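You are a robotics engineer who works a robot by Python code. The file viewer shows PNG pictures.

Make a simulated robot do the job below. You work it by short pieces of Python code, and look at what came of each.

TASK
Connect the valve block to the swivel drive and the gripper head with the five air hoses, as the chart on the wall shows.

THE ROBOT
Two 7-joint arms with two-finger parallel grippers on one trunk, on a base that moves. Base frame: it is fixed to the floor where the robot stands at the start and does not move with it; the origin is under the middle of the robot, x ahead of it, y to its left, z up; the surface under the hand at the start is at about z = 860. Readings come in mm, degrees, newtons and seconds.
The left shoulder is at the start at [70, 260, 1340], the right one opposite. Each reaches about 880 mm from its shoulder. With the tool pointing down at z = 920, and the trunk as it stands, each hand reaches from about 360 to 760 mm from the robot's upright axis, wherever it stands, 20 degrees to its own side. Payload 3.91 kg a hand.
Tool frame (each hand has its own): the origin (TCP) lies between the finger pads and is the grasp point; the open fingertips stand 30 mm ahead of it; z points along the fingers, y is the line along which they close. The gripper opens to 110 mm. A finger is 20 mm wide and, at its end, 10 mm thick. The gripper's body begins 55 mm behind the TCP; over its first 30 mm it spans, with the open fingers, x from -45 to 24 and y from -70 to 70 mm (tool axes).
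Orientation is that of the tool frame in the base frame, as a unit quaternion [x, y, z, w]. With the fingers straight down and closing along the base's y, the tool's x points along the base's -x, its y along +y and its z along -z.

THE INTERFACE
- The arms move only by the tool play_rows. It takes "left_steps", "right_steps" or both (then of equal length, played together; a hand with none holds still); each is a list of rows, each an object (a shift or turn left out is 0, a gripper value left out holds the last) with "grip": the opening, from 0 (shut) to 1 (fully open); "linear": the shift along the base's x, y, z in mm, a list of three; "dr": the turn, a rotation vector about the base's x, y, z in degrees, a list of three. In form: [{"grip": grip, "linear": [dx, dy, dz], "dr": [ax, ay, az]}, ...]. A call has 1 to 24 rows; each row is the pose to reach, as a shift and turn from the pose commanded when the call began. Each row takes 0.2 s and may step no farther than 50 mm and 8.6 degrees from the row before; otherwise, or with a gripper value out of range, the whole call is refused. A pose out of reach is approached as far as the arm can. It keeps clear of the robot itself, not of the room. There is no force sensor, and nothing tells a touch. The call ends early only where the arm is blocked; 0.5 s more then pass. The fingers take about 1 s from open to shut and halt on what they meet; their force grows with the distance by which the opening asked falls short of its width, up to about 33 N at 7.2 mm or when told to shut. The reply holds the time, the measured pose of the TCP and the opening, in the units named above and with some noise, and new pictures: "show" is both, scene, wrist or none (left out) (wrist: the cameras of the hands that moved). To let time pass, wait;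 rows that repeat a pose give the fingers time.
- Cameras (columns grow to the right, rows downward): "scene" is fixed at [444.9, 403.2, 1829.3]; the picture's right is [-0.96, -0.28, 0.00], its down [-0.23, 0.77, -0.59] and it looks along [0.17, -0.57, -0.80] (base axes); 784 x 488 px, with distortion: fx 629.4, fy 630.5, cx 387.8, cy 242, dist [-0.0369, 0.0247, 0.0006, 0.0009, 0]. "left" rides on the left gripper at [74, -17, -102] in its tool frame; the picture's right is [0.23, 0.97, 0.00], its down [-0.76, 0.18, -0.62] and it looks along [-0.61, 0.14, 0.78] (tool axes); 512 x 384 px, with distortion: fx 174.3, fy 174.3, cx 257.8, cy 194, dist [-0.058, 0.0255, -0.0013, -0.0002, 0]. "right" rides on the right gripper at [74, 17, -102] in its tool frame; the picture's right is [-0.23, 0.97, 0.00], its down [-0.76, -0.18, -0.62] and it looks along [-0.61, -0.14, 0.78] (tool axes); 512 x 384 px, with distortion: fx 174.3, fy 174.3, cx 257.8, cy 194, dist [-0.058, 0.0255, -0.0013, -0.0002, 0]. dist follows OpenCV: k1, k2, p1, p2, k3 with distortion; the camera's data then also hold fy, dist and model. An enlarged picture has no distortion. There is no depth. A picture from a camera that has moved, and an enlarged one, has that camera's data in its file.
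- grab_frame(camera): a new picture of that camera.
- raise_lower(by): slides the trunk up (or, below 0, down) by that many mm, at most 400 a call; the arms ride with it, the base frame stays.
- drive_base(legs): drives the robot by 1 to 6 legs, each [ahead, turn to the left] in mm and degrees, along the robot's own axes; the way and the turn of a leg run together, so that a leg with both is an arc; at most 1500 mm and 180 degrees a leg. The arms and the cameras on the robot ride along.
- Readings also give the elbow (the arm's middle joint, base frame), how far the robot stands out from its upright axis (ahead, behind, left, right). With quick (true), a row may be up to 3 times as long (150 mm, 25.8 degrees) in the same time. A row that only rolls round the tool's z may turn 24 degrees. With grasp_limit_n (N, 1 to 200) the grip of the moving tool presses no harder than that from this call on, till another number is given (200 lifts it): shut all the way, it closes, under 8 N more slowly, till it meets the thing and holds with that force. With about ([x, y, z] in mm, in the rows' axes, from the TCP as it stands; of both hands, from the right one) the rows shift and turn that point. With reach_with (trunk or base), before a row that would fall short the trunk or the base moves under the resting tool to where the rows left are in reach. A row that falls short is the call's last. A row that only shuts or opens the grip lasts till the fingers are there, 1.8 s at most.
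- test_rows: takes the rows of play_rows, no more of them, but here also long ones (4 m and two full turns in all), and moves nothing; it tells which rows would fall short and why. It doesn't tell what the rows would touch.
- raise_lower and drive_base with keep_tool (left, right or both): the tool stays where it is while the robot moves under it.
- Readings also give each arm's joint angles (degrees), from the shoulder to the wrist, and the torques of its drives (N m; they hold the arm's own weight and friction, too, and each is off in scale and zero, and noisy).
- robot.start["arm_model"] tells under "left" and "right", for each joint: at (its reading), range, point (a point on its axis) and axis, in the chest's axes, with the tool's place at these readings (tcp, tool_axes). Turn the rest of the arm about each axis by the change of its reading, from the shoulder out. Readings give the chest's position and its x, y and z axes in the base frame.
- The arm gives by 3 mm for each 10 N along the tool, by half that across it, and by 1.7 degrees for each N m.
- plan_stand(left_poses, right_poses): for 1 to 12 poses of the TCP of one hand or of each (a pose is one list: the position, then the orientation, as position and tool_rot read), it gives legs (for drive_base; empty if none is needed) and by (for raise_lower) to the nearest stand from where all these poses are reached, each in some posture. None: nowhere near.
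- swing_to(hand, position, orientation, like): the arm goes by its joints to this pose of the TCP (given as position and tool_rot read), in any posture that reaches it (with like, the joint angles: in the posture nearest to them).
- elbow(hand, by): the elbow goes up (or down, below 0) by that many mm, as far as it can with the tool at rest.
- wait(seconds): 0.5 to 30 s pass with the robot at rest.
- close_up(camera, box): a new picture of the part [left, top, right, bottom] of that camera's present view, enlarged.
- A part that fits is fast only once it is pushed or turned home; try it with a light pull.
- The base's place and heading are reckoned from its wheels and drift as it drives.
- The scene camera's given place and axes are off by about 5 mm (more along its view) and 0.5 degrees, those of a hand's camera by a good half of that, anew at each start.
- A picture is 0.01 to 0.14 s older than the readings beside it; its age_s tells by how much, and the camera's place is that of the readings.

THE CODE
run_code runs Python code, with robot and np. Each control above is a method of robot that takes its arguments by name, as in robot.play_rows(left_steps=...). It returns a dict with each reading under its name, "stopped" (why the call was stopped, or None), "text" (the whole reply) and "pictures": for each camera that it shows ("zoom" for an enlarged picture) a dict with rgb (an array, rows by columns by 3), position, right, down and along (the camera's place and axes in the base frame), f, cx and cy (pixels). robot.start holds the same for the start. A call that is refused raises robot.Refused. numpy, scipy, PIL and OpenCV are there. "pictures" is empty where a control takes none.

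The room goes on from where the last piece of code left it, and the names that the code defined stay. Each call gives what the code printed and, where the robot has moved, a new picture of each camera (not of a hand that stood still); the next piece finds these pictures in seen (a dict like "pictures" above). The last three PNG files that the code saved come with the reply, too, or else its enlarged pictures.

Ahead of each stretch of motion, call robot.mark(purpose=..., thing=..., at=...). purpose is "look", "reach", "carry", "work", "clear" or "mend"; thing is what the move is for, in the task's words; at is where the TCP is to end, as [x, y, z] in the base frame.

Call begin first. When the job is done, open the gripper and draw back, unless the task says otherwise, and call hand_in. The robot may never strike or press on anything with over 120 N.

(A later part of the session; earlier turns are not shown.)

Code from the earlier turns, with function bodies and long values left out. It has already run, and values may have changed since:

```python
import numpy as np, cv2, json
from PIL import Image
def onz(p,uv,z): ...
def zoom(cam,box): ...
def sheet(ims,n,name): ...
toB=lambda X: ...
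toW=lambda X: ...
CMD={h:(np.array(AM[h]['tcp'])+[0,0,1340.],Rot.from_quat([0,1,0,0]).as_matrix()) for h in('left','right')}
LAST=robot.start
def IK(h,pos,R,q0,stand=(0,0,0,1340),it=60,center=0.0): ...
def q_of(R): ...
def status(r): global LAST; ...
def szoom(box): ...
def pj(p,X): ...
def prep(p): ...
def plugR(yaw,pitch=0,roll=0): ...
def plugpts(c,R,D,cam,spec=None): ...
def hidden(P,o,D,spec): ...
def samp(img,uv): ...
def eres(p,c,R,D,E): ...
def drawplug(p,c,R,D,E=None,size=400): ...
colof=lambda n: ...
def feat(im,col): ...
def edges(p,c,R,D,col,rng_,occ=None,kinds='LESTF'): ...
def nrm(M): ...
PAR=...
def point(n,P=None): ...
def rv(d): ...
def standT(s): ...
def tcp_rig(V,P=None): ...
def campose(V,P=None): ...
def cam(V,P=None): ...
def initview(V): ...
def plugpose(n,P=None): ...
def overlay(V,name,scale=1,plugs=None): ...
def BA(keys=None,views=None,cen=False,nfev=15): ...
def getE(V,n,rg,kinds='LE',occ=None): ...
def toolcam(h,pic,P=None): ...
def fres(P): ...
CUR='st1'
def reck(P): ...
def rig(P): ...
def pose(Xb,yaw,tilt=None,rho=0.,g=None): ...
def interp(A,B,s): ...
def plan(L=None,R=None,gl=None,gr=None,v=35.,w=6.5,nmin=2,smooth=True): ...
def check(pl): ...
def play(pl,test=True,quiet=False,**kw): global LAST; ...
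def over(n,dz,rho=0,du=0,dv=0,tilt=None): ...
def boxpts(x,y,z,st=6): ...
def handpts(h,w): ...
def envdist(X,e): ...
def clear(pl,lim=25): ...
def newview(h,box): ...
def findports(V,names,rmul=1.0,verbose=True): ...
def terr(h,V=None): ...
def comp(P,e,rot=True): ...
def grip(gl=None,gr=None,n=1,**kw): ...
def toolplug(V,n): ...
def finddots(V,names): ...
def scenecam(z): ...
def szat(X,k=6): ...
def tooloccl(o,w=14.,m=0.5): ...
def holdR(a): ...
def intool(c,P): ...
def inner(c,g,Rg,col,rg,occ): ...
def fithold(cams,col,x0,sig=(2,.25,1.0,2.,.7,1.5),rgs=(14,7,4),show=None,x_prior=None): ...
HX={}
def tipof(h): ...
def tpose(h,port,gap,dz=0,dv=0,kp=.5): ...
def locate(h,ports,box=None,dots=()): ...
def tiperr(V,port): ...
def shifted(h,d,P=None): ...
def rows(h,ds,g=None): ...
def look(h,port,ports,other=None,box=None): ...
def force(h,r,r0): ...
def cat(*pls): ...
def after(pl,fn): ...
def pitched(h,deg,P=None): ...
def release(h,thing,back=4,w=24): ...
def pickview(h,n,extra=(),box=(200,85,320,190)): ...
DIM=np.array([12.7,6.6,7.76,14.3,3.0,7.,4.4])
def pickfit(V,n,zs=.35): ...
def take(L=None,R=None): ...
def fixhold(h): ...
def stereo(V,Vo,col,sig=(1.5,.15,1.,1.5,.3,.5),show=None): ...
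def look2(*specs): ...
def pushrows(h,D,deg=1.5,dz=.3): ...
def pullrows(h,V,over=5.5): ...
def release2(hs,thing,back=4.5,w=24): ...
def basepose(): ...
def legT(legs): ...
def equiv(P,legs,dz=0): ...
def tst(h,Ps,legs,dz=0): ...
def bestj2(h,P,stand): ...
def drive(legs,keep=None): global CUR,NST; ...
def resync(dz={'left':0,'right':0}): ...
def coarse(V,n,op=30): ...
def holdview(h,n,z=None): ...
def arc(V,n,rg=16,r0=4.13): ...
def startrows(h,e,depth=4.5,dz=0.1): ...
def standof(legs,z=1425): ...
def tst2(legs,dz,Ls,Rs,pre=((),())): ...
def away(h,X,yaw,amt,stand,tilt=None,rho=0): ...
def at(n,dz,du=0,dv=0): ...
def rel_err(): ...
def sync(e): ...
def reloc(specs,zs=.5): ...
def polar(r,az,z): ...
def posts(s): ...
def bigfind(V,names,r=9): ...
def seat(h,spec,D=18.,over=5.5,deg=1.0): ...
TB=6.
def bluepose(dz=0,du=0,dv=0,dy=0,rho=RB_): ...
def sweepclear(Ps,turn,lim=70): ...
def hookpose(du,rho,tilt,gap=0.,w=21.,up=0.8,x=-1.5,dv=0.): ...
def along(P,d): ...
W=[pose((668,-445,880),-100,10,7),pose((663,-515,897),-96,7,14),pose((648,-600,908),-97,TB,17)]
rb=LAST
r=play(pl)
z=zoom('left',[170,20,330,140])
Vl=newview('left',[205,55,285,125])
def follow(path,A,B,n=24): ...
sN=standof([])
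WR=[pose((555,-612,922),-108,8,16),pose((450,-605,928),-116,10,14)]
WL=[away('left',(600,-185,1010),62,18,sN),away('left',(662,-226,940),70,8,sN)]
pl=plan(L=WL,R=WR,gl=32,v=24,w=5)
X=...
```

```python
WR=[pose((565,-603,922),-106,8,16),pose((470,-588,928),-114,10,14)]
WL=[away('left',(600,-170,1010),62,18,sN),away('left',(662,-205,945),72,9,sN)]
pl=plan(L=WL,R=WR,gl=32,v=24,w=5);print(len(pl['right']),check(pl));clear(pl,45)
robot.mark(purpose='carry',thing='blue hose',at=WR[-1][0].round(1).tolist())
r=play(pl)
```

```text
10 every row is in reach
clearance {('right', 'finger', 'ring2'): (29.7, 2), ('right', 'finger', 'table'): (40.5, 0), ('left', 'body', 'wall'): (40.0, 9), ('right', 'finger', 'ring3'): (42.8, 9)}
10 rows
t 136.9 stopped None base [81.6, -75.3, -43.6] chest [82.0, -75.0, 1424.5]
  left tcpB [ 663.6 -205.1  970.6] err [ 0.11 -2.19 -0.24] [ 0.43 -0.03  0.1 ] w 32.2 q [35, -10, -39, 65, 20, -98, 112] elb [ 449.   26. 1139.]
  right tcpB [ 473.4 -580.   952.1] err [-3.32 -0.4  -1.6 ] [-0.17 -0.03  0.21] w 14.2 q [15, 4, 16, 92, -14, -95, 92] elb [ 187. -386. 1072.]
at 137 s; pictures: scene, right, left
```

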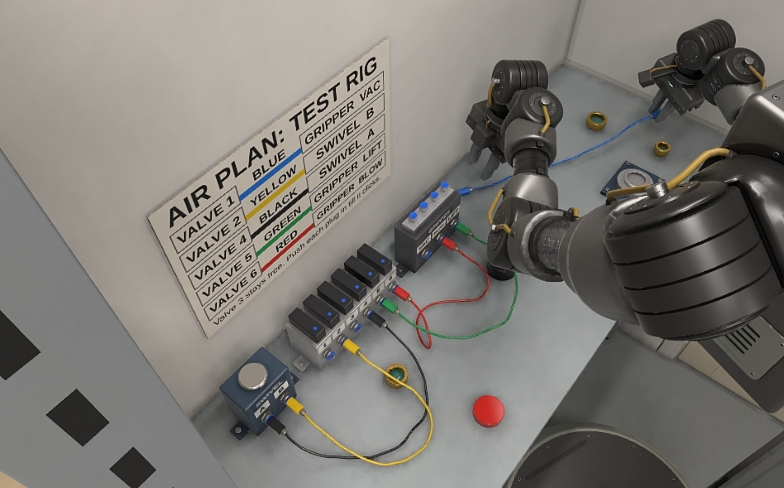

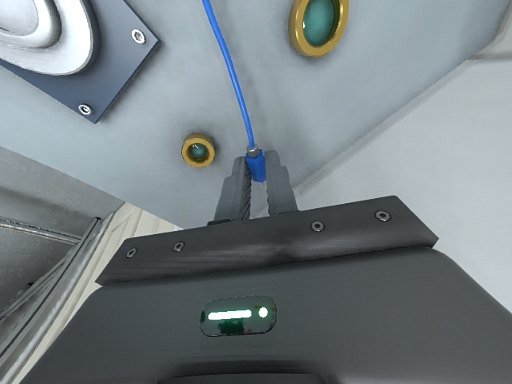

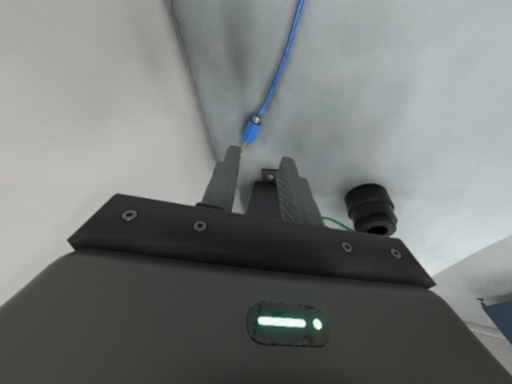

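```python
Vl=newview('left',[210,95,295,160]);PAR['blueL']=np.array([680.,-190,65])
coarse(Vl,'blueL',18)
X=toB(onz(cam(Vl),Vl['cen']['blueL'],PAR['zp'][0]));PAR['blueL'][:2]=X[:2];print(X)
for rg in(16,10,6,4): getE(Vl,'blueL',rg);BA(['blueL'],[Vl])
print(PAR['blueL'],BA.info)
Image.fromarray(np.hstack([drawplug(cam(Vl),*plugpose('blueL'),DIM,size=600),cv2.resize(Vl['c']['rgb'],(780,600))])).save('a.png')
for rho in(0,3,5):
    P=over('blueL',0,rho);q,er,pts=IK('left',*P,np.array(LAST['left_joint angles']),sN);print(rho,q.round(0),round(er,2),pts[3:7].round(0).tolist());clear({'left':[(P,28/110)]},40)
```

```text
[ 686.41 -200.13  866.44]
[ 685.8  -201.     60.58] [(83, 'left', [0.4])]
0 [ 44. -16. -29.  30.  10. -80. 104.] 0.01 [[469.0, -24.0, 1183.0], [612.0, -187.0, 1095.0], [670.0, -236.0, 1078.0], [676.0, -225.0, 1024.0]]
clearance {('left', 'finger', 'wall'): (35.3, 0), ('left', 'finger', 'table'): (0.7, 0), ('left', 'body', 'wall'): (9.8, 0), ('left', 'wrist', 'wall'): (15.0, 0)}
3 [ 41. -15. -33.  35.  11. -81. 105.] 0.0 [[462.0, -15.0, 1171.0], [601.0, -186.0, 1090.0], [659.0, -236.0, 1077.0], [667.0, -226.0, 1023.0]]
clearance {('left', 'finger', 'wall'): (36.6, 0), ('left', 'finger', 'table'): (-0.6, 0), ('left', 'body', 'wall'): (14.3, 0), ('left', 'wrist', 'wall'): (25.3, 0)}
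5 [ 40. -14. -36.  37.  12. -81. 106.] 0.0 [[459.0, -10.0, 1164.0], [595.0, -185.0, 1087.0], [652.0, -236.0, 1075.0], [662.0, -226.0, 1022.0]]
clearance {('left', 'finger', 'wall'): (36.6, 0), ('left', 'finger', 'table'): (-1.5, 0), ('left', 'body', 'wall'): (17.4, 0), ('left', 'wrist', 'wall'): (32.2, 0)}
at 137 s; pictures: a.png
```

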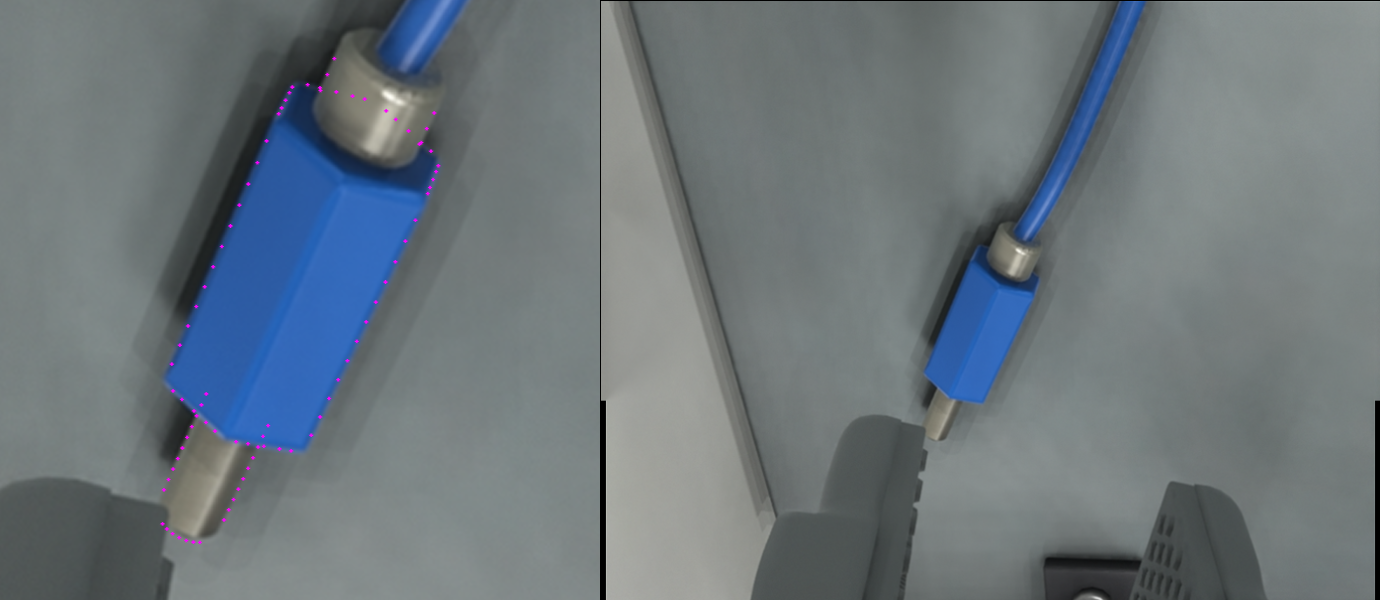

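```python
PL=over('blueL',0.3,2.5)
pl=plan(L=[over('blueL',24,3,-1,-2)],gl=24,v=20,w=5);print(len(pl['left']),check(pl));clear(pl,30)
robot.mark(purpose='reach',thing='blue hose, left plug',at=PL[0].round(1).tolist())
r=play(pl)
V=newview('left',[210,105,305,180]);pickfit(V,'blueL')
Image.fromarray(drawplug(cam(V),*plugpose('blueL'),DIM,size=600)).save('a.png')
```

```text
5 every row is in reach
clearance {('left', 'body', 'wall'): (15.3, 4), ('left', 'finger', 'table'): (23.5, 4), ('left', 'wrist', 'wall'): (26.3, 4)}
5 rows
t 138.3 stopped None base [81.6, -75.3, -43.6] chest [82.1, -74.8, 1424.5]
  left tcpB [ 687.  -202.2  915.3] err [ 0.25  0.74 -0.65] [ 0.23 -0.05 -0.05] w 24.0 q [41, -14, -35, 41, 12, -86, 105] elb [ 461.   -5. 1165.]
  right tcpB [ 473.7 -580.   952.3] err [-3.   -0.37 -1.4 ] [-0.17 -0.03  0.21] w 14.2 q [15, 5, 16, 92, -14, -95, 92] elb [ 187. -386. 1072.]
left blueL n [-0.53 -0.94 -0.31  0.01  0.04  0.07] [(84, 'left', [0.46])] plug in tool [ 2.14  1.36 49.43] tool-cmd [ 0.14 -0.33 -0.96]
at 138 s; pictures: scene, left, a.png
```

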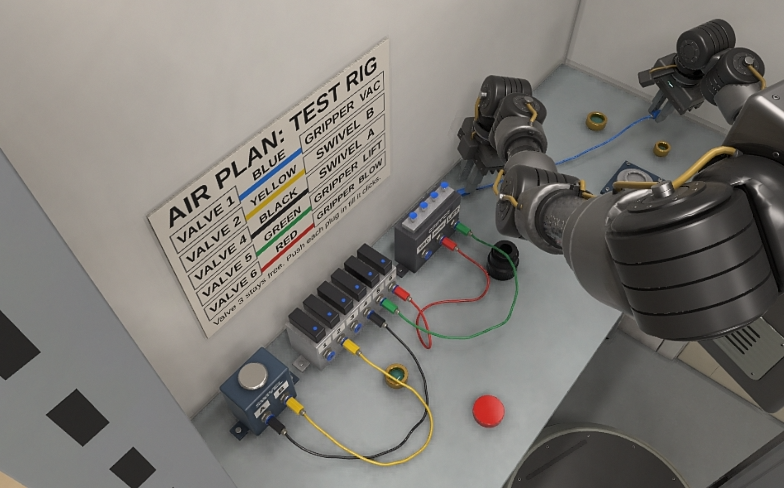

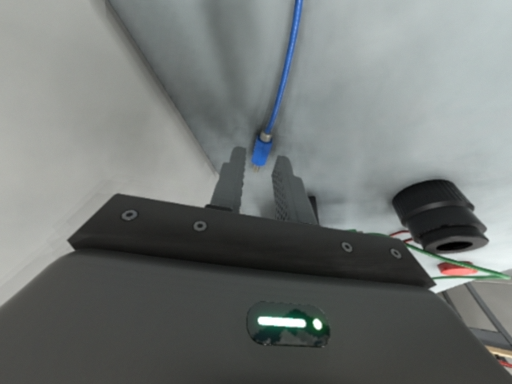

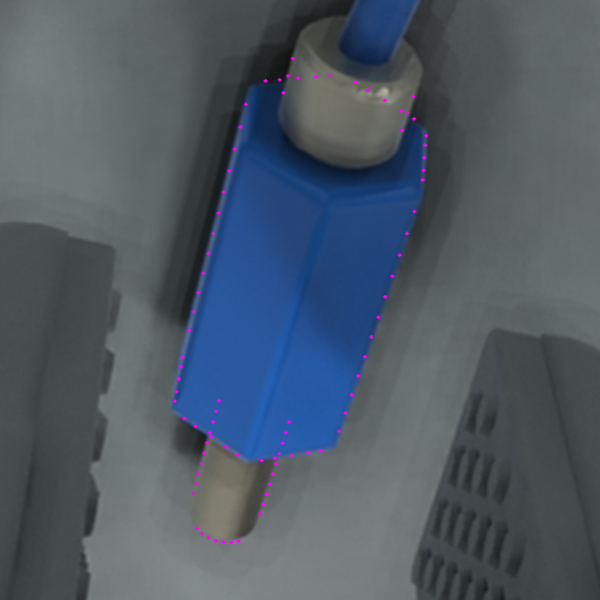

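```python
P=comp(over('blueL',0.1,2.5,-.2,-.4),terr('left',V),False)
robot.mark(purpose='reach',thing='blue hose, left plug',at=P[0].round(1).tolist())
r=take(L=P)
Vh,im=holdview('left','blueL');Image.fromarray(im).save('a.png')
```

```text
t 140.3 stopped None base [81.6, -75.3, -43.6] chest [82.1, -74.8, 1424.5]
  left tcpB [ 687.4 -201.8  893.3] err [-0.23 -0.83  0.25] [0.1  0.25 0.12] w 14.0 q [42, -16, -32, 33, 11, -80, 105] elb [ 461.  -17. 1177.]
  right tcpB [ 473.7 -580.   952.3] err [-3.   -0.37 -1.4 ] [-0.17 -0.03  0.21] w 14.2 q [15, 5, 16, 92, -14, -95, 92] elb [ 189. -384. 1071.]
left from bench pose [-1.74 -0.16 28.02]
hold [-2.31  0.   27.79 -0.29  0.01 -0.12] sd [0.28 0.08 0.42 0.44 0.15 0.49] n 31 med 0.27 tip [-28.69   0.01  33.54]
at 140 s; pictures: scene, left, a.png
```

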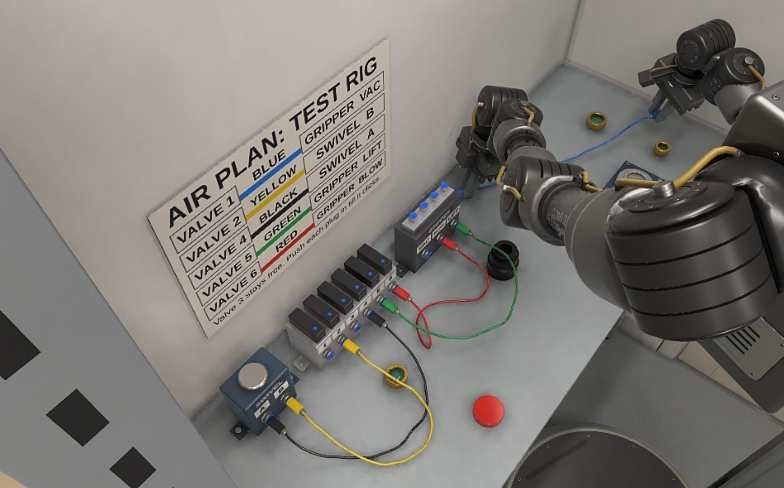

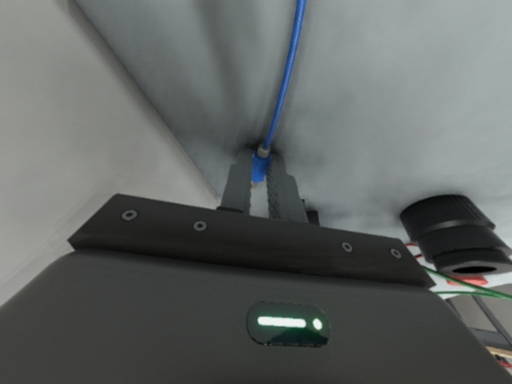

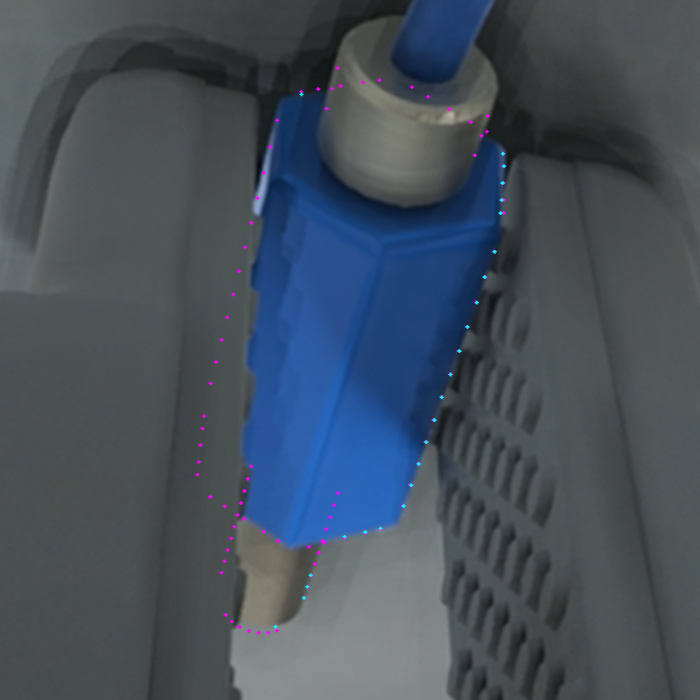

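```python
for turn in(0.01,15,25,32,40):
    lg=[[0,turn]];s=standof(lg);out=[]
    for h,port in(('left','v1'),('right','VAC')):
        P=tpose(h,port,0);q0=np.array([25,-5,-10,85,-5,-95,20.]) if h=='left' else np.array([25,-5,-20,80,-5,-95,40.])
        q,er,pts=IK(h,*P,q0,s);out.append((h,q.round(0).tolist(),round(er,1),pts[3].round(0).tolist()))
    print(turn,out)
```

```text
0.01 [('left', [-2.0, -5.0, 36.0, 114.0, 4.0, -97.0, -19.0], np.float64(0.0), [266.0, 165.0, 1046.0]), ('right', [35.0, -23.0, -53.0, 52.0, -43.0, -76.0, 79.0], np.float64(18.8), [335.0, -218.0, 1159.0])]
15 [('left', [4.0, -2.0, 17.0, 105.0, -8.0, -96.0, -2.0], np.float64(0.0), [256.0, 205.0, 1050.0]), ('right', [24.0, -14.0, -44.0, 72.0, -6.0, -89.0, 46.0], np.float64(0.0), [329.0, -210.0, 1104.0])]
25 [('left', [10.0, -2.0, 4.0, 97.0, -12.0, -95.0, 4.0], np.float64(0.0), [252.0, 225.0, 1058.0]), ('right', [20.0, -6.0, -38.0, 83.0, -5.0, -93.0, 47.0], np.float64(0.0), [341.0, -220.0, 1082.0])]
32 [('left', [15.0, -3.0, -4.0, 90.0, -13.0, -93.0, 7.0], np.float64(0.0), [250.0, 235.0, 1068.0]), ('right', [16.0, -1.0, -34.0, 90.0, -4.0, -96.0, 48.0], np.float64(0.0), [349.0, -226.0, 1070.0])]
40 [('left', [20.0, -6.0, -12.0, 81.0, -14.0, -90.0, 8.0], np.float64(0.0), [247.0, 242.0, 1083.0]), ('right', [12.0, 3.0, -28.0, 98.0, -2.0, -98.0, 48.0], np.float64(0.0), [357.0, -232.0, 1060.0])]
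at 140 s; pictures: none, as the robot has not moved
```

```python
lg=[[0,25]];s=standof(lg);sN=standof([])
hiL=away('left',(520,275,1060),35,20,s);hiR=away('right',(540,-85,1060),-40,20,s)
wl=[away('left',(676,-203,895),60,6,sN),away('left',(625,-185,975),58,12,sN),away('left',(595,-85,1045),45,18,sN),equiv(hiL,lg)]
wr=[away('right',(474,-572,945),-112,14,sN),away('right',(476,-520,985),-100,16,sN),away('right',(476,-420,1040),-85,20,sN),equiv(hiR,lg)]
pl=plan(L=wl,R=wr,v=[22,36,42,42],w=7);print(len(pl['left']),check(pl));clear(pl,45)
def plugat(h,P): return toB(rig(P)[0]+rig(P)[1]@HX[h][:3])
print('sep',[round(float(np.linalg.norm(plugat('left',a[0])-plugat('right',b[0])))) for a,b in zip(pl['left'],pl['right'])],np.linalg.norm(plugat('left',CMD['left'])-plugat('right',CMD['right'])))
sweepclear({'left':wl[-1],'right':wr[-1]},25)
midL=away('left',(560,258,960),10,6,s);midR=away('right',(562,-25,965),-12,6,s)
print(tst2(lg,0,[midL,tpose('left','v1',6),tpose('left','v1',-20)],[midR,tpose('right','VAC',6),tpose('right','VAC',-20)],pre=(wl,wr)))
for h in pl:
    q=np.array(LAST[h+'_joint angles'])
    for P,g in pl[h]: q,er,pts=IK(h,*P,q,sN)
    print(h,q.round(0),round(er,2),pts[3].round(0).tolist())
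```

```text
15 every row is in reach
clearance {('left', 'finger', 'table'): (8.2, 0), ('left', 'body', 'wall'): (17.3, 0), ('left', 'wrist', 'wall'): (28.3, 0), ('left', 'finger', 'head'): (44.9, 5), ('left', 'finger', 'cups'): (40.7, 6)}
sep [441, 429, 411, 392, 375, 366, 361, 358, 357, 358, 358, 359, 360, 361, 361] 447.7928349063391
sweep {}
left hand would fall short: row 3 (row 3: joint 6 at its end (1 is at the shoulder); short by 3.0 mm and 0.0 degrees)
left [   2.   22.  -19.  137.    8. -106.   49.] 0.01 [348.0, 290.0, 1071.0]
right [  12.    2.  -36.  127.  -15. -115.   95.] 0.05 [179.0, -338.0, 1060.0]
at 140 s; pictures: scene
```

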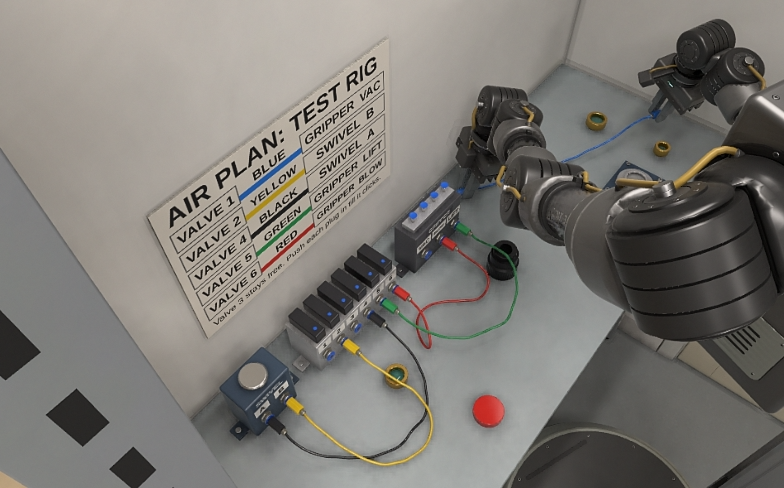

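```python
hiL=away('left',(535,272,1058),32,25,s);hiR=away('right',(570,-85,1058),-38,26,s)
wl=[away('left',(676,-203,895),60,6,sN),away('left',(625,-185,975),58,15,sN),away('left',(598,-85,1045),42,24,sN),equiv(hiL,lg)]
wr=[away('right',(476,-572,945),-112,14,sN),away('right',(483,-520,985),-100,18,sN),away('right',(493,-425,1040),-85,24,sN),equiv(hiR,lg)]
pl=plan(L=wl,R=wr,v=[22,36,42,42],w=7);print(len(pl['left']),check(pl));clear(pl,45)
print('sep',[round(float(np.linalg.norm(plugat('left',a[0])-plugat('right',b[0])))) for a,b in zip(pl['left'],pl['right'])])
sweepclear({'left':wl[-1],'right':wr[-1]},25)
midL=away('left',(566,258,965),8,9,s);midR=away('right',(572,-28,970),-12,9,s)
t=tst2(lg,0,[midL,tpose('left','v1',6),tpose('left','v1',-20)],[midR,tpose('right','VAC',6),tpose('right','VAC',-20)],pre=(wl,wr));print(t)
for h in pl:
    q=np.array(LAST[h+'_joint angles']);m=[]
    for P,g in pl[h]: q,er,pts=IK(h,*P,q,sN);m.append(round(q[5]))
    print(h,q.round(0),round(er,2),pts[3].round(0).tolist(),m)
```

```text
15 every row is in reach
clearance {('left', 'finger', 'table'): (8.3, 0), ('left', 'body', 'wall'): (17.3, 0), ('left', 'wrist', 'wall'): (28.4, 0), ('left', 'finger', 'head'): (43.8, 5), ('left', 'finger', 'cups'): (40.7, 6)}
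sep [441, 428, 410, 389, 372, 364, 360, 358, 357, 357, 358, 358, 359, 359, 359]
sweep {}
every row is in reach
left [  9.  36. -39. 136.  22. -99.  55.] 0.01 [403.0, 351.0, 1116.0] [-83, -88, -93, -98, -102, -105, -108, -109, -109, -108, -107, -105, -102, -100, -99]
right [  11.    2.  -31.  125.  -26. -106.   99.] 0.0 [174.0, -337.0, 1059.0] [-95, -97, -98, -99, -101, -102, -103, -105, -106, -106, -106, -106, -106, -106, -106]
at 140 s; pictures: scene
```

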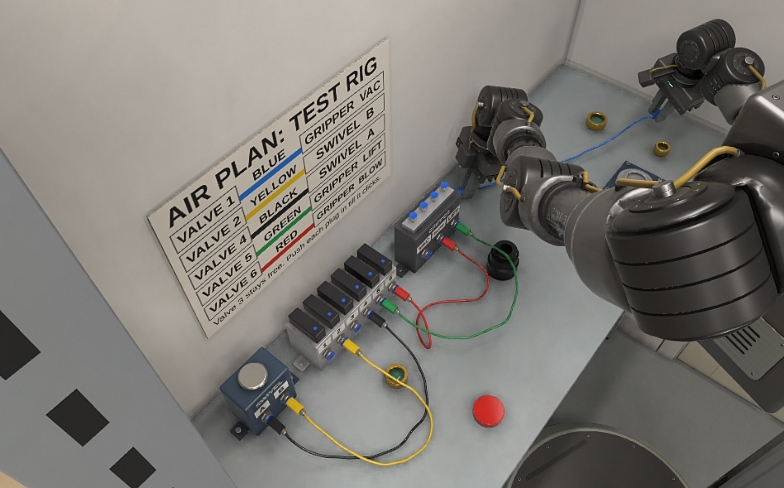

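```python
robot.mark(purpose='carry',thing='blue hose',at=tpose('left','v1',6)[0].round(1).tolist())
r=play(pl)
for h in CMD:
    E=np.array(r[h+'_elbow']);R_,t_,_,_=legT(lg);print(h,'elbow',toB(E).round(0),'after turn',toB(R_@E+t_).round(0))
```

```text
15 rows
t 144.1 stopped None base [81.6, -75.3, -43.6] chest [82.4, -74.4, 1424.4]
  left tcpB [ 612.1   66.3 1078.2] err [ 0.49 -0.37 -0.63] [ 0.29 -0.2   0.14] w 14.0 q [8, 34, -36, 136, 18, -99, 56] elb [ 395.  347. 1109.]
  right tcpB [ 496.6 -270.8 1078.1] err [-2.02 -0.44 -1.89] [ 0.3  -0.09  0.16] w 14.2 q [10, 0, -27, 126, -30, -106, 100] elb [ 171. -324. 1055.]
left elbow [ 395.  347. 1109.] after turn [ 205.  433. 1109.]
right elbow [ 171. -324. 1055.] after turn [ 286. -269. 1055.]
at 144 s; pictures: scene, right, left
```

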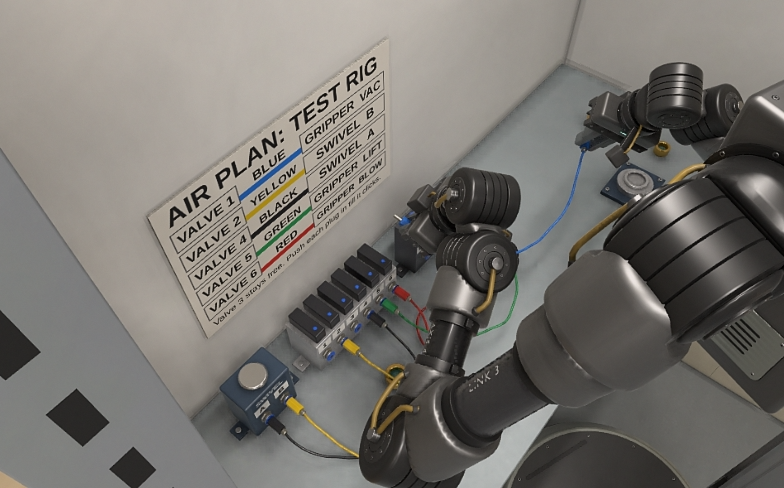

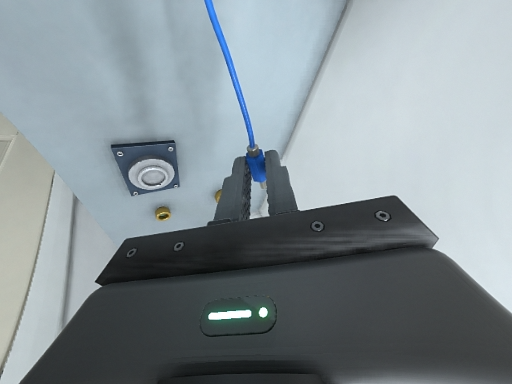

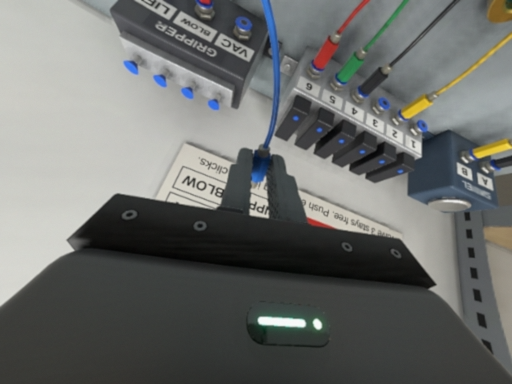

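```python
robot.mark(purpose='carry',thing='blue hose',at=tpose('left','v1',6)[0].round(1).tolist())
e0=rel_err();r=drive(lg);sync(e0);status(r)
```

```text
t 146.2 stopped None base [81.0, -76.8, -18.8] chest [82.3, -73.4, 1424.2]
  left tcpB [ 521.4  270.6 1080.7] err [0.07 2.44 1.87] [ 0.36 -0.06  0.11] w 14.0 q [8, 34, -36, 136, 18, -99, 56] elb [ 211.  433. 1107.]
  right tcpB [ 557.7  -86.2 1079.1] err [-2.51 -1.02 -0.89] [ 0.18 -0.14 -0.05] w 14.2 q [10, 0, -27, 126, -30, -106, 100] elb [ 283. -269. 1058.]
t 146.2 stopped None base [81.0, -76.8, -18.8] chest [82.3, -73.4, 1424.2]
  left tcpB [ 521.4  270.6 1080.7] err [ 0.24 -0.18 -0.44] [0. 0. 0.] w 14.0 q [8, 34, -36, 136, 18, -99, 56] elb [ 211.  433. 1107.]
  right tcpB [ 557.7  -86.2 1079.1] err [-1.01 -0.22 -1.32] [0. 0. 0.] w 14.2 q [10, 0, -27, 126, -30, -106, 100] elb [ 283. -269. 1058.]
at 146 s; pictures: scene, right, left
```

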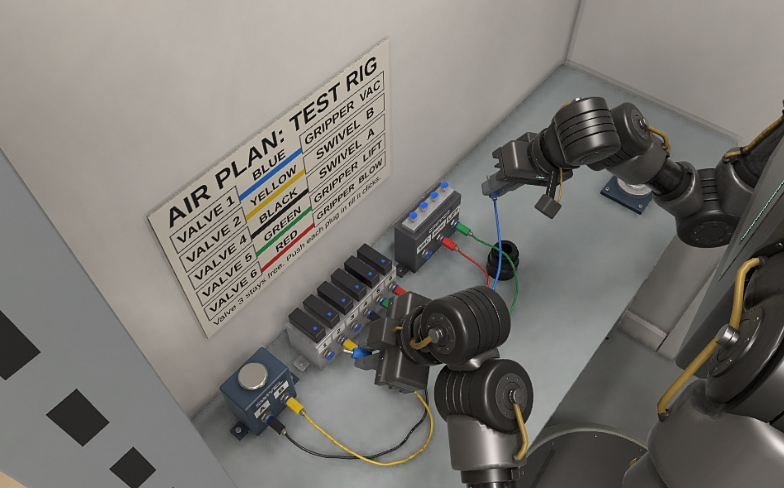

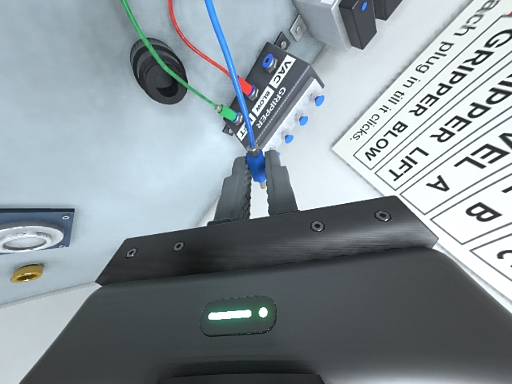

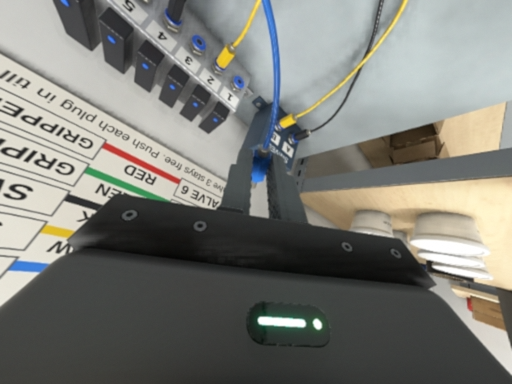

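```python
Vl=newview('left',[90,20,260,135]);Vl['sp']=.6;bigfind(Vl,['v1','v3','d1','d2','d3','d4','d5'],10)
Vr=newview('right',[235,35,340,155]);Vr['sp']=.6;bigfind(Vr,['VAC','k1','k2','k3'],10)
print(list(Vl['pts']),list(Vr['pts']))
Vs=[Vl,Vr];keys=[CUR]+['n%d'%V['id'] for V in Vs];BA(keys,Vs);print(BA.info,[PAR[k] for k in keys])
findports(Vl,['v1','v3']);findports(Vr,['VAC']);BA(keys,Vs);print(BA.info,[PAR[k] for k in keys])
overlay(Vl,'a.png',.8,plugs=[]);overlay(Vr,'b.png',.8,plugs=[])
```

```text
['v1', 'v3', 'd1', 'd2', 'd3', 'd4', 'd5'] ['VAC', 'k1', 'k2', 'k3']
[(86, 'left', [0.15]), (87, 'right', [0.85])] [array([-3.84,  1.85, -0.27]), array([-0.01, -0.8 , -0.76,  0.04,  0.  , -0.07]), array([-0.02,  0.82,  1.88,  0.06,  0.07,  0.11])]
   v1 off [ 0.07 -0.03] r 4.18 rms 0.06 
   v3 off [ 0.01 -0.06] r 4.38 rms 0.04 
   VAC off [-0.    0.35] r 4.09 rms 0.07 
[(86, 'left', [0.16]), (87, 'right', [0.83])] [array([-3.8 ,  1.97, -0.28]), array([-0.01, -0.79, -0.8 ,  0.02,  0.  , -0.06]), array([-0.02,  0.81,  1.88,  0.07,  0.06,  0.1 ])]
at 146 s; pictures: a.png, b.png
```

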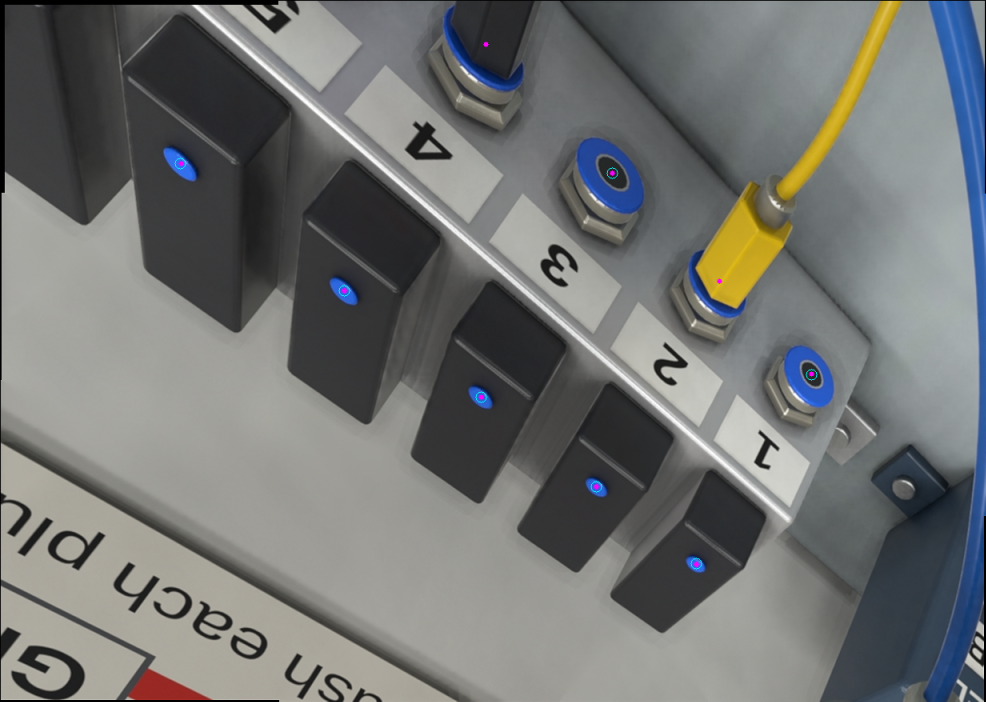

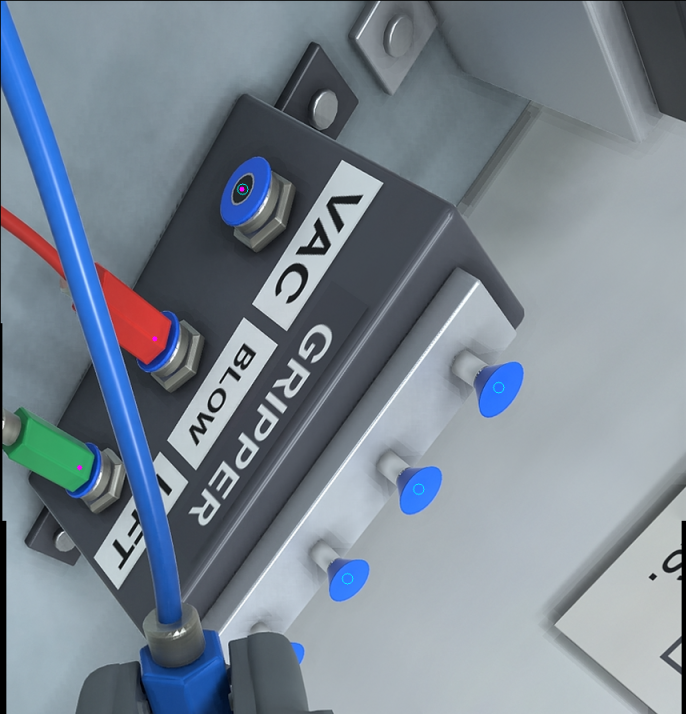

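```python
sN=standof([])
wl=[away('left',(545,262,975),10,12,sN),pose((562,254,922),1,12,1),tpose('left','v1',7)]
wr=[away('right',(560,-30,985),-12,12,sN),pose((566,-9,925),-1,12,1),tpose('right','VAC',7)]
pl=plan(L=wl,R=wr,v=[34,24,12],w=6.5);print(len(pl['left']),check(pl));clear(pl,25)
robot.mark(purpose='carry',thing='blue hose, to valve 1 and VAC',at=wl[-1][0].round(1).tolist())
r=play(pl)
```

```text
12 every row is in reach
clearance {('left', 'finger', 'p_v2'): (9.4, 11), ('right', 'finger', 'p_BLOW'): (18.9, 9), ('right', 'finger', 'ports'): (23.6, 11)}
12 rows
t 149.6 stopped None base [81.0, -76.8, -18.8] chest [81.6, -74.5, 1424.5]
  left tcpB [592.1 252.7 930.9] err [ 2.5  -1.24 -0.61] [ 0.05 -0.27 -0.02] w 14.0 q [11, 2, -10, 96, 30, -95, -24] elb [ 251.  242. 1060.]
  right tcpB [592.1  -4.  929.5] err [-1.21  0.8  -1.24] [0.19 0.01 0.13] w 14.2 q [20, -7, -31, 82, -35, -94, 71] elb [ 342. -216. 1085.]
at 150 s; pictures: scene, right, left
```

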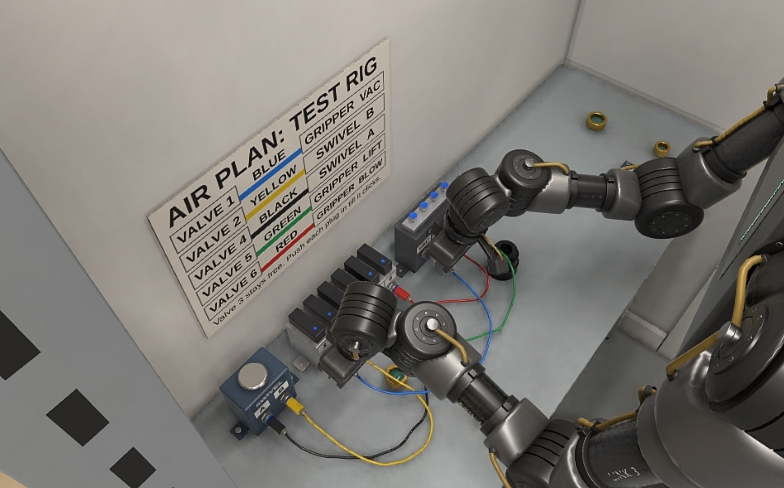

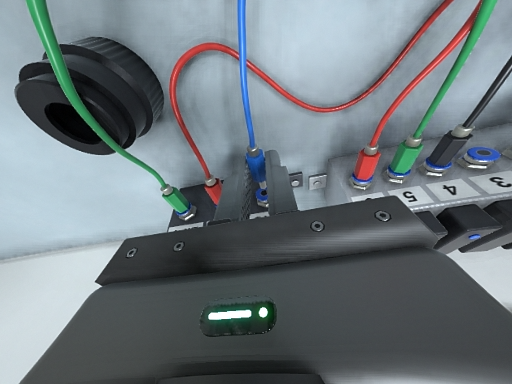

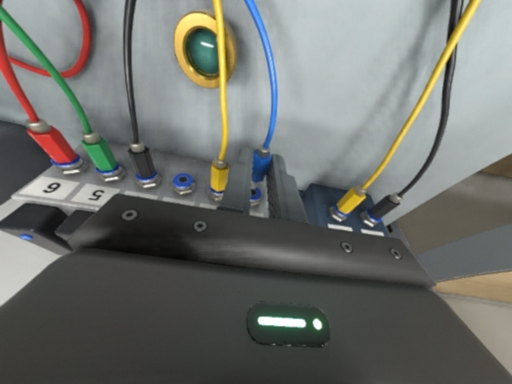

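```python
BL=[150,125,305,215];BR=[225,125,510,215]
ims=[]
VL=locate('left',['v3'],BL);arc(VL,'v1');BA(['n%d'%VL['id']],[VL]);print(BA.info,PAR['n%d'%VL['id']])
VR=locate('right',['v3'],BR,dots=());arc(VR,'VAC');BA(['n%d'%VR['id']],[VR]);print(BA.info,PAR['n%d'%VR['id']])
HX0={h:HX[h].copy() for h in HX}
stereo(VL,None,'blue',sig=(1.5,.15,.4,1.,.3,.5),show=ims);stereo(VR,None,'blue',sig=(1.5,.15,.4,1.,.3,.5),show=ims)
eL=tiperr(VL,'v1');eR=tiperr(VR,'VAC')
def bore(V,n,im_size=700,r=95):
    c=cam(V);X=point(n);an=np.linspace(0,6.283,40);D=toW(np.c_[0*an,np.cos(an),np.sin(an)]);u=pj(c,X);k=im_size/2/r
    im=cv2.warpAffine(c['rgb'],np.array([[k,0,-(u[0]-r)*k],[0,k,-(u[1]-r-20)*k]]),(im_size,im_size),flags=cv2.INTER_CUBIC)
    p,R=tcp_rig(V);h=V['h']
    for pts,cl in((pj(c,X+4.13*D),(0,255,255)),(pj(c,plugpts(p+R@HX[h][:3],R@holdR(HX[h][3:]),DIM,c['position'])[0]),(255,0,255))):
        for m in pts: q=(m-u+[r,r+20])*k;cv2.circle(im,(int(q[0]),int(q[1])),1,cl,-1)
    return im
sheet(ims+[bore(VL,'v1'),bore(VR,'VAC')],2,'a.png')
```

```text
v3 off [0.68 1.76] r 4.33 rms 0.04 
  fit [(88, 'left', [0.12])] [-0.94  0.06 -0.91  0.03  0.01 -0.03] [0.5  0.46 0.54]
   arc v1 36 shift [-0.21  0.83] med 0.16
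[(88, 'left', [0.2])] [-1.02  0.09 -0.98 -0.02  0.04  0.02]
   v3 off [ 0.35 -0.69] r 4.34 rms 0.05 
  fit [(89, 'right', [0.04])] [ 0.21 -0.05  0.33  0.03 -0.02 -0.02] [0.6  0.43 0.45]
   arc VAC 50 shift [-2.16 -2.  ] med 0.15
[(89, 'right', [0.13])] [ 0.69  0.03  0.46 -0.06  0.01  0.04]
hold [-2.48  0.   27.93 -1.35  0.15  0.04] sd [0.23 0.08 0.37 0.66 0.22 0.47] n 30 med 0.28 tip [-28.75   0.07  34.16]
hold [-0.17 -0.07 26.72 -0.01 -0.31 -0.21] sd [0.23 0.07 0.37 0.43 0.2  0.51] n 30 med 0.19 tip [-26.58  -0.22  32.33]
  left v1 tip - port [-5.18 -1.5  -2.04] yaw 0.1 pitch -1.0
  right VAC tip - port [-7.5   1.03 -0.88] yaw -0.1 pitch 0.0
at 150 s; pictures: a.png
```

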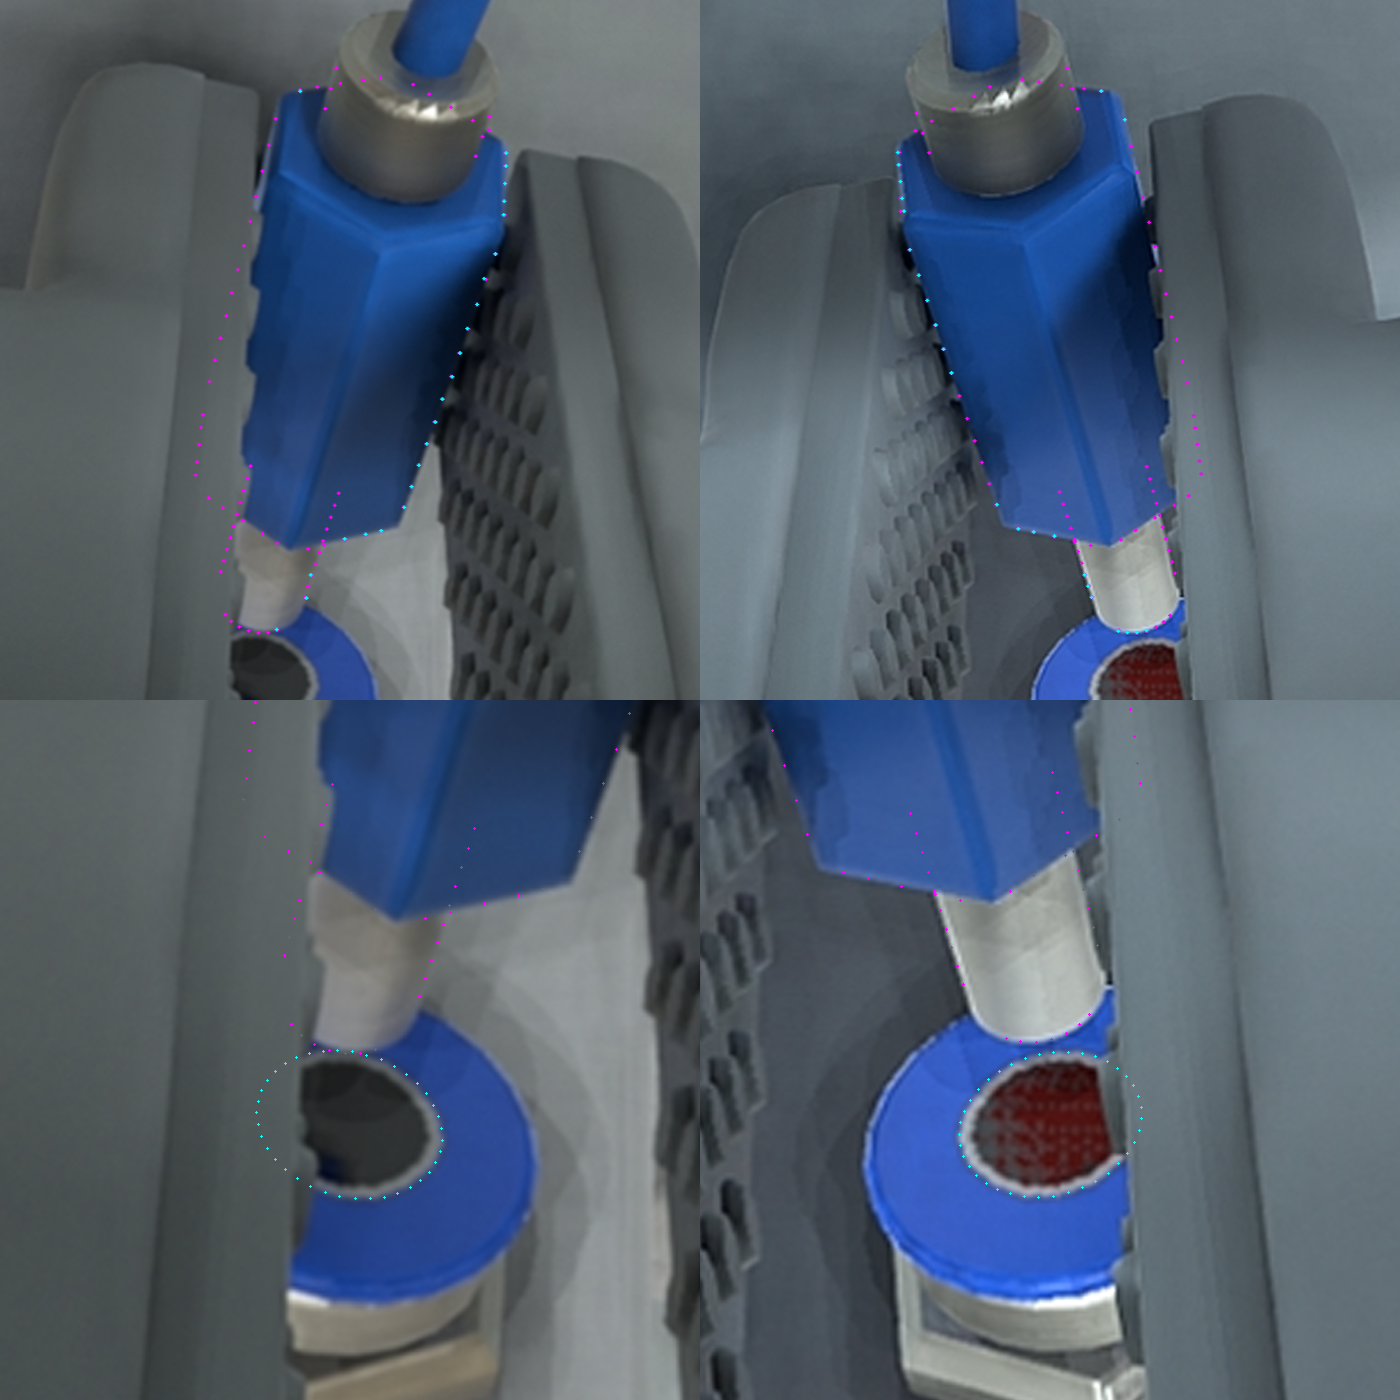

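```python
r0=LAST
pl={**startrows('left',eL,dz=.15),**startrows('right',eR,dz=.3)}
robot.mark(purpose='work',thing='blue plugs into valve 1 and VAC',at=pl['left'][-1][0][0].round(1).tolist())
r=play(pl,test=False)
print('force',force('left',r,r0),force('right',r,r0))
SL=('left','v1',['v3'],BL);SR=('right','VAC',['v3'],BR)
VL,VR=look2(SL,SR)
```

```text
5 rows
t 150.9 stopped None base [80.9, -76.8, -18.8] chest [81.5, -75.4, 1423.9]
  left tcpB [601.4 254.1 932.2] err [ 2.14 -1.42 -1.5 ] [ 0.02 -0.14 -0.  ] w 14.0 q [12, 2, -10, 95, 30, -95, -24] elb [ 266.  240. 1064.]
  right tcpB [605.9  -4.6 931.2] err [ 0.5   1.21 -0.72] [0.06 0.1  0.11] w 14.2 q [22, -7, -30, 80, -35, -93, 70] elb [ 353. -214. 1087.]
force [ 4.6 -1.1 -2. ] [ 3.5  1.1 -0.3]
  left v1 tip - port [ 3.9  -0.31 -0.81] yaw 0.1 pitch -1.1
     ports ['v3'] tool - command [ 0.99 -1.87 -2.48]
  right VAC tip - port [ 4.45  0.4  -0.26] yaw -0.1 pitch -0.1
     ports ['v3'] tool - command [-0.59  1.54 -1.28]
at 151 s; pictures: scene, right, left, a.png
```

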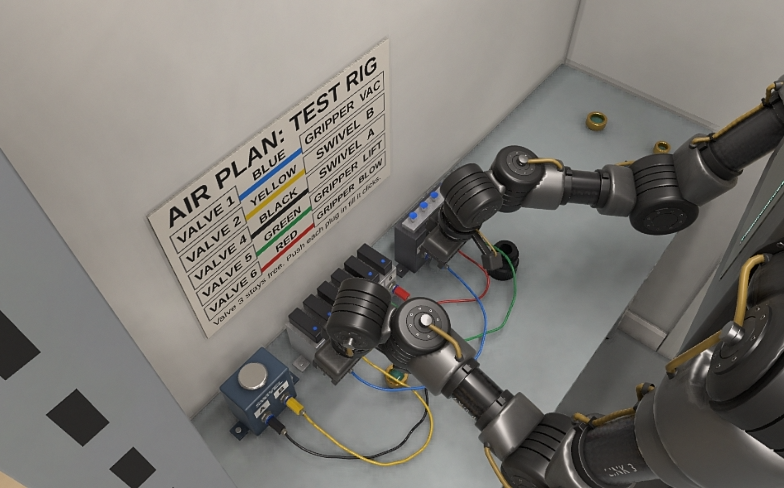

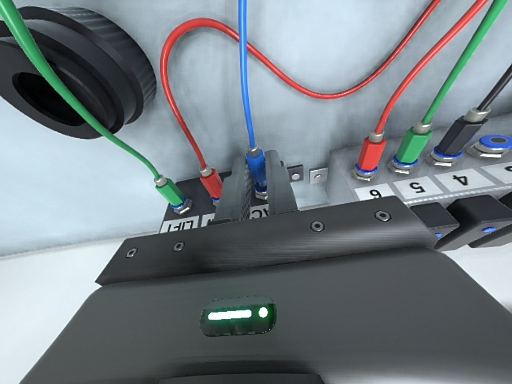

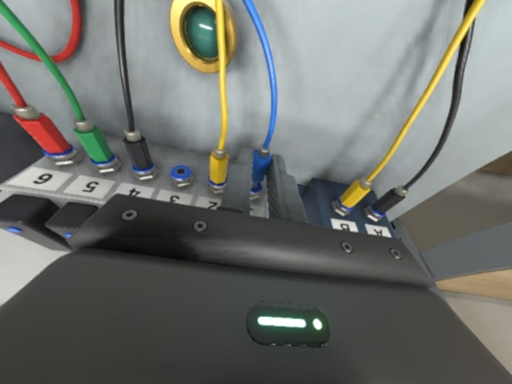

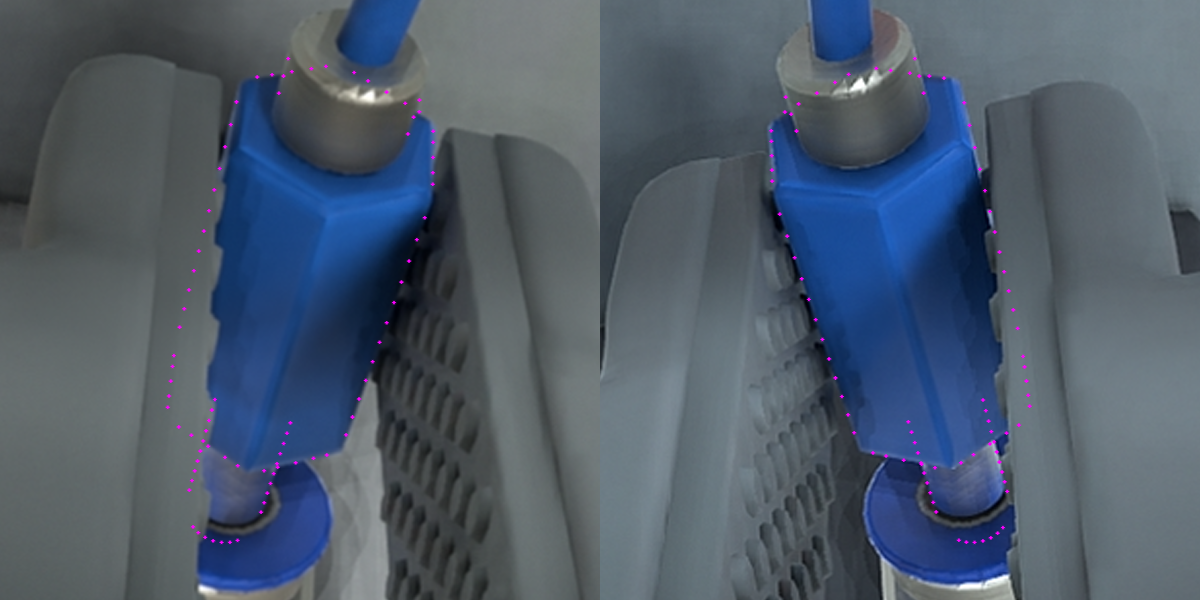

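```python
pl={**pushrows('left',20.5,1.6,.7),**pushrows('right',20.5,1.0,.3)}
robot.mark(purpose='work',thing='blue plugs into valve 1 and VAC',at=pl['left'][-1][0][0].round(1).tolist())
r=play(pl)
print('force',force('left',r,r0),force('right',r,r0))
VL,VR=look2(SL,SR)
```

```text
7 rows
t 152.6 stopped None base [80.7, -76.7, -18.8] chest [75.5, -72.6, 1424.8]
  left tcpB [611.3 253.  930.5] err [-7.77 -2.65 -2.99] [-0.28  0.68 -0.06] w 14.0 q [14, 0, -8, 92, 29, -93, -26] elb [ 274.  233. 1067.]
  right tcpB [615.8  -4.4 930.2] err [-9.59  1.23 -1.5 ] [-0.23  0.92 -0.14] w 14.2 q [24, -7, -31, 77, -34, -92, 70] elb [ 366. -213. 1093.]
force [18.6 -1.   4.1] [18.8  1.5  2.7]
  left v1 tip - port [15.44 -0.41 -1.19] yaw 0.1 pitch -0.3
     ports ['v3'] tool - command [-7.6  -1.86 -3.14]
  right VAC tip - port [15.58 -0.18 -0.6 ] yaw -0.5 pitch 0.1
     ports [] tool - command [-9.59  1.23 -1.5 ]
at 153 s; pictures: scene, right, left, a.png
```

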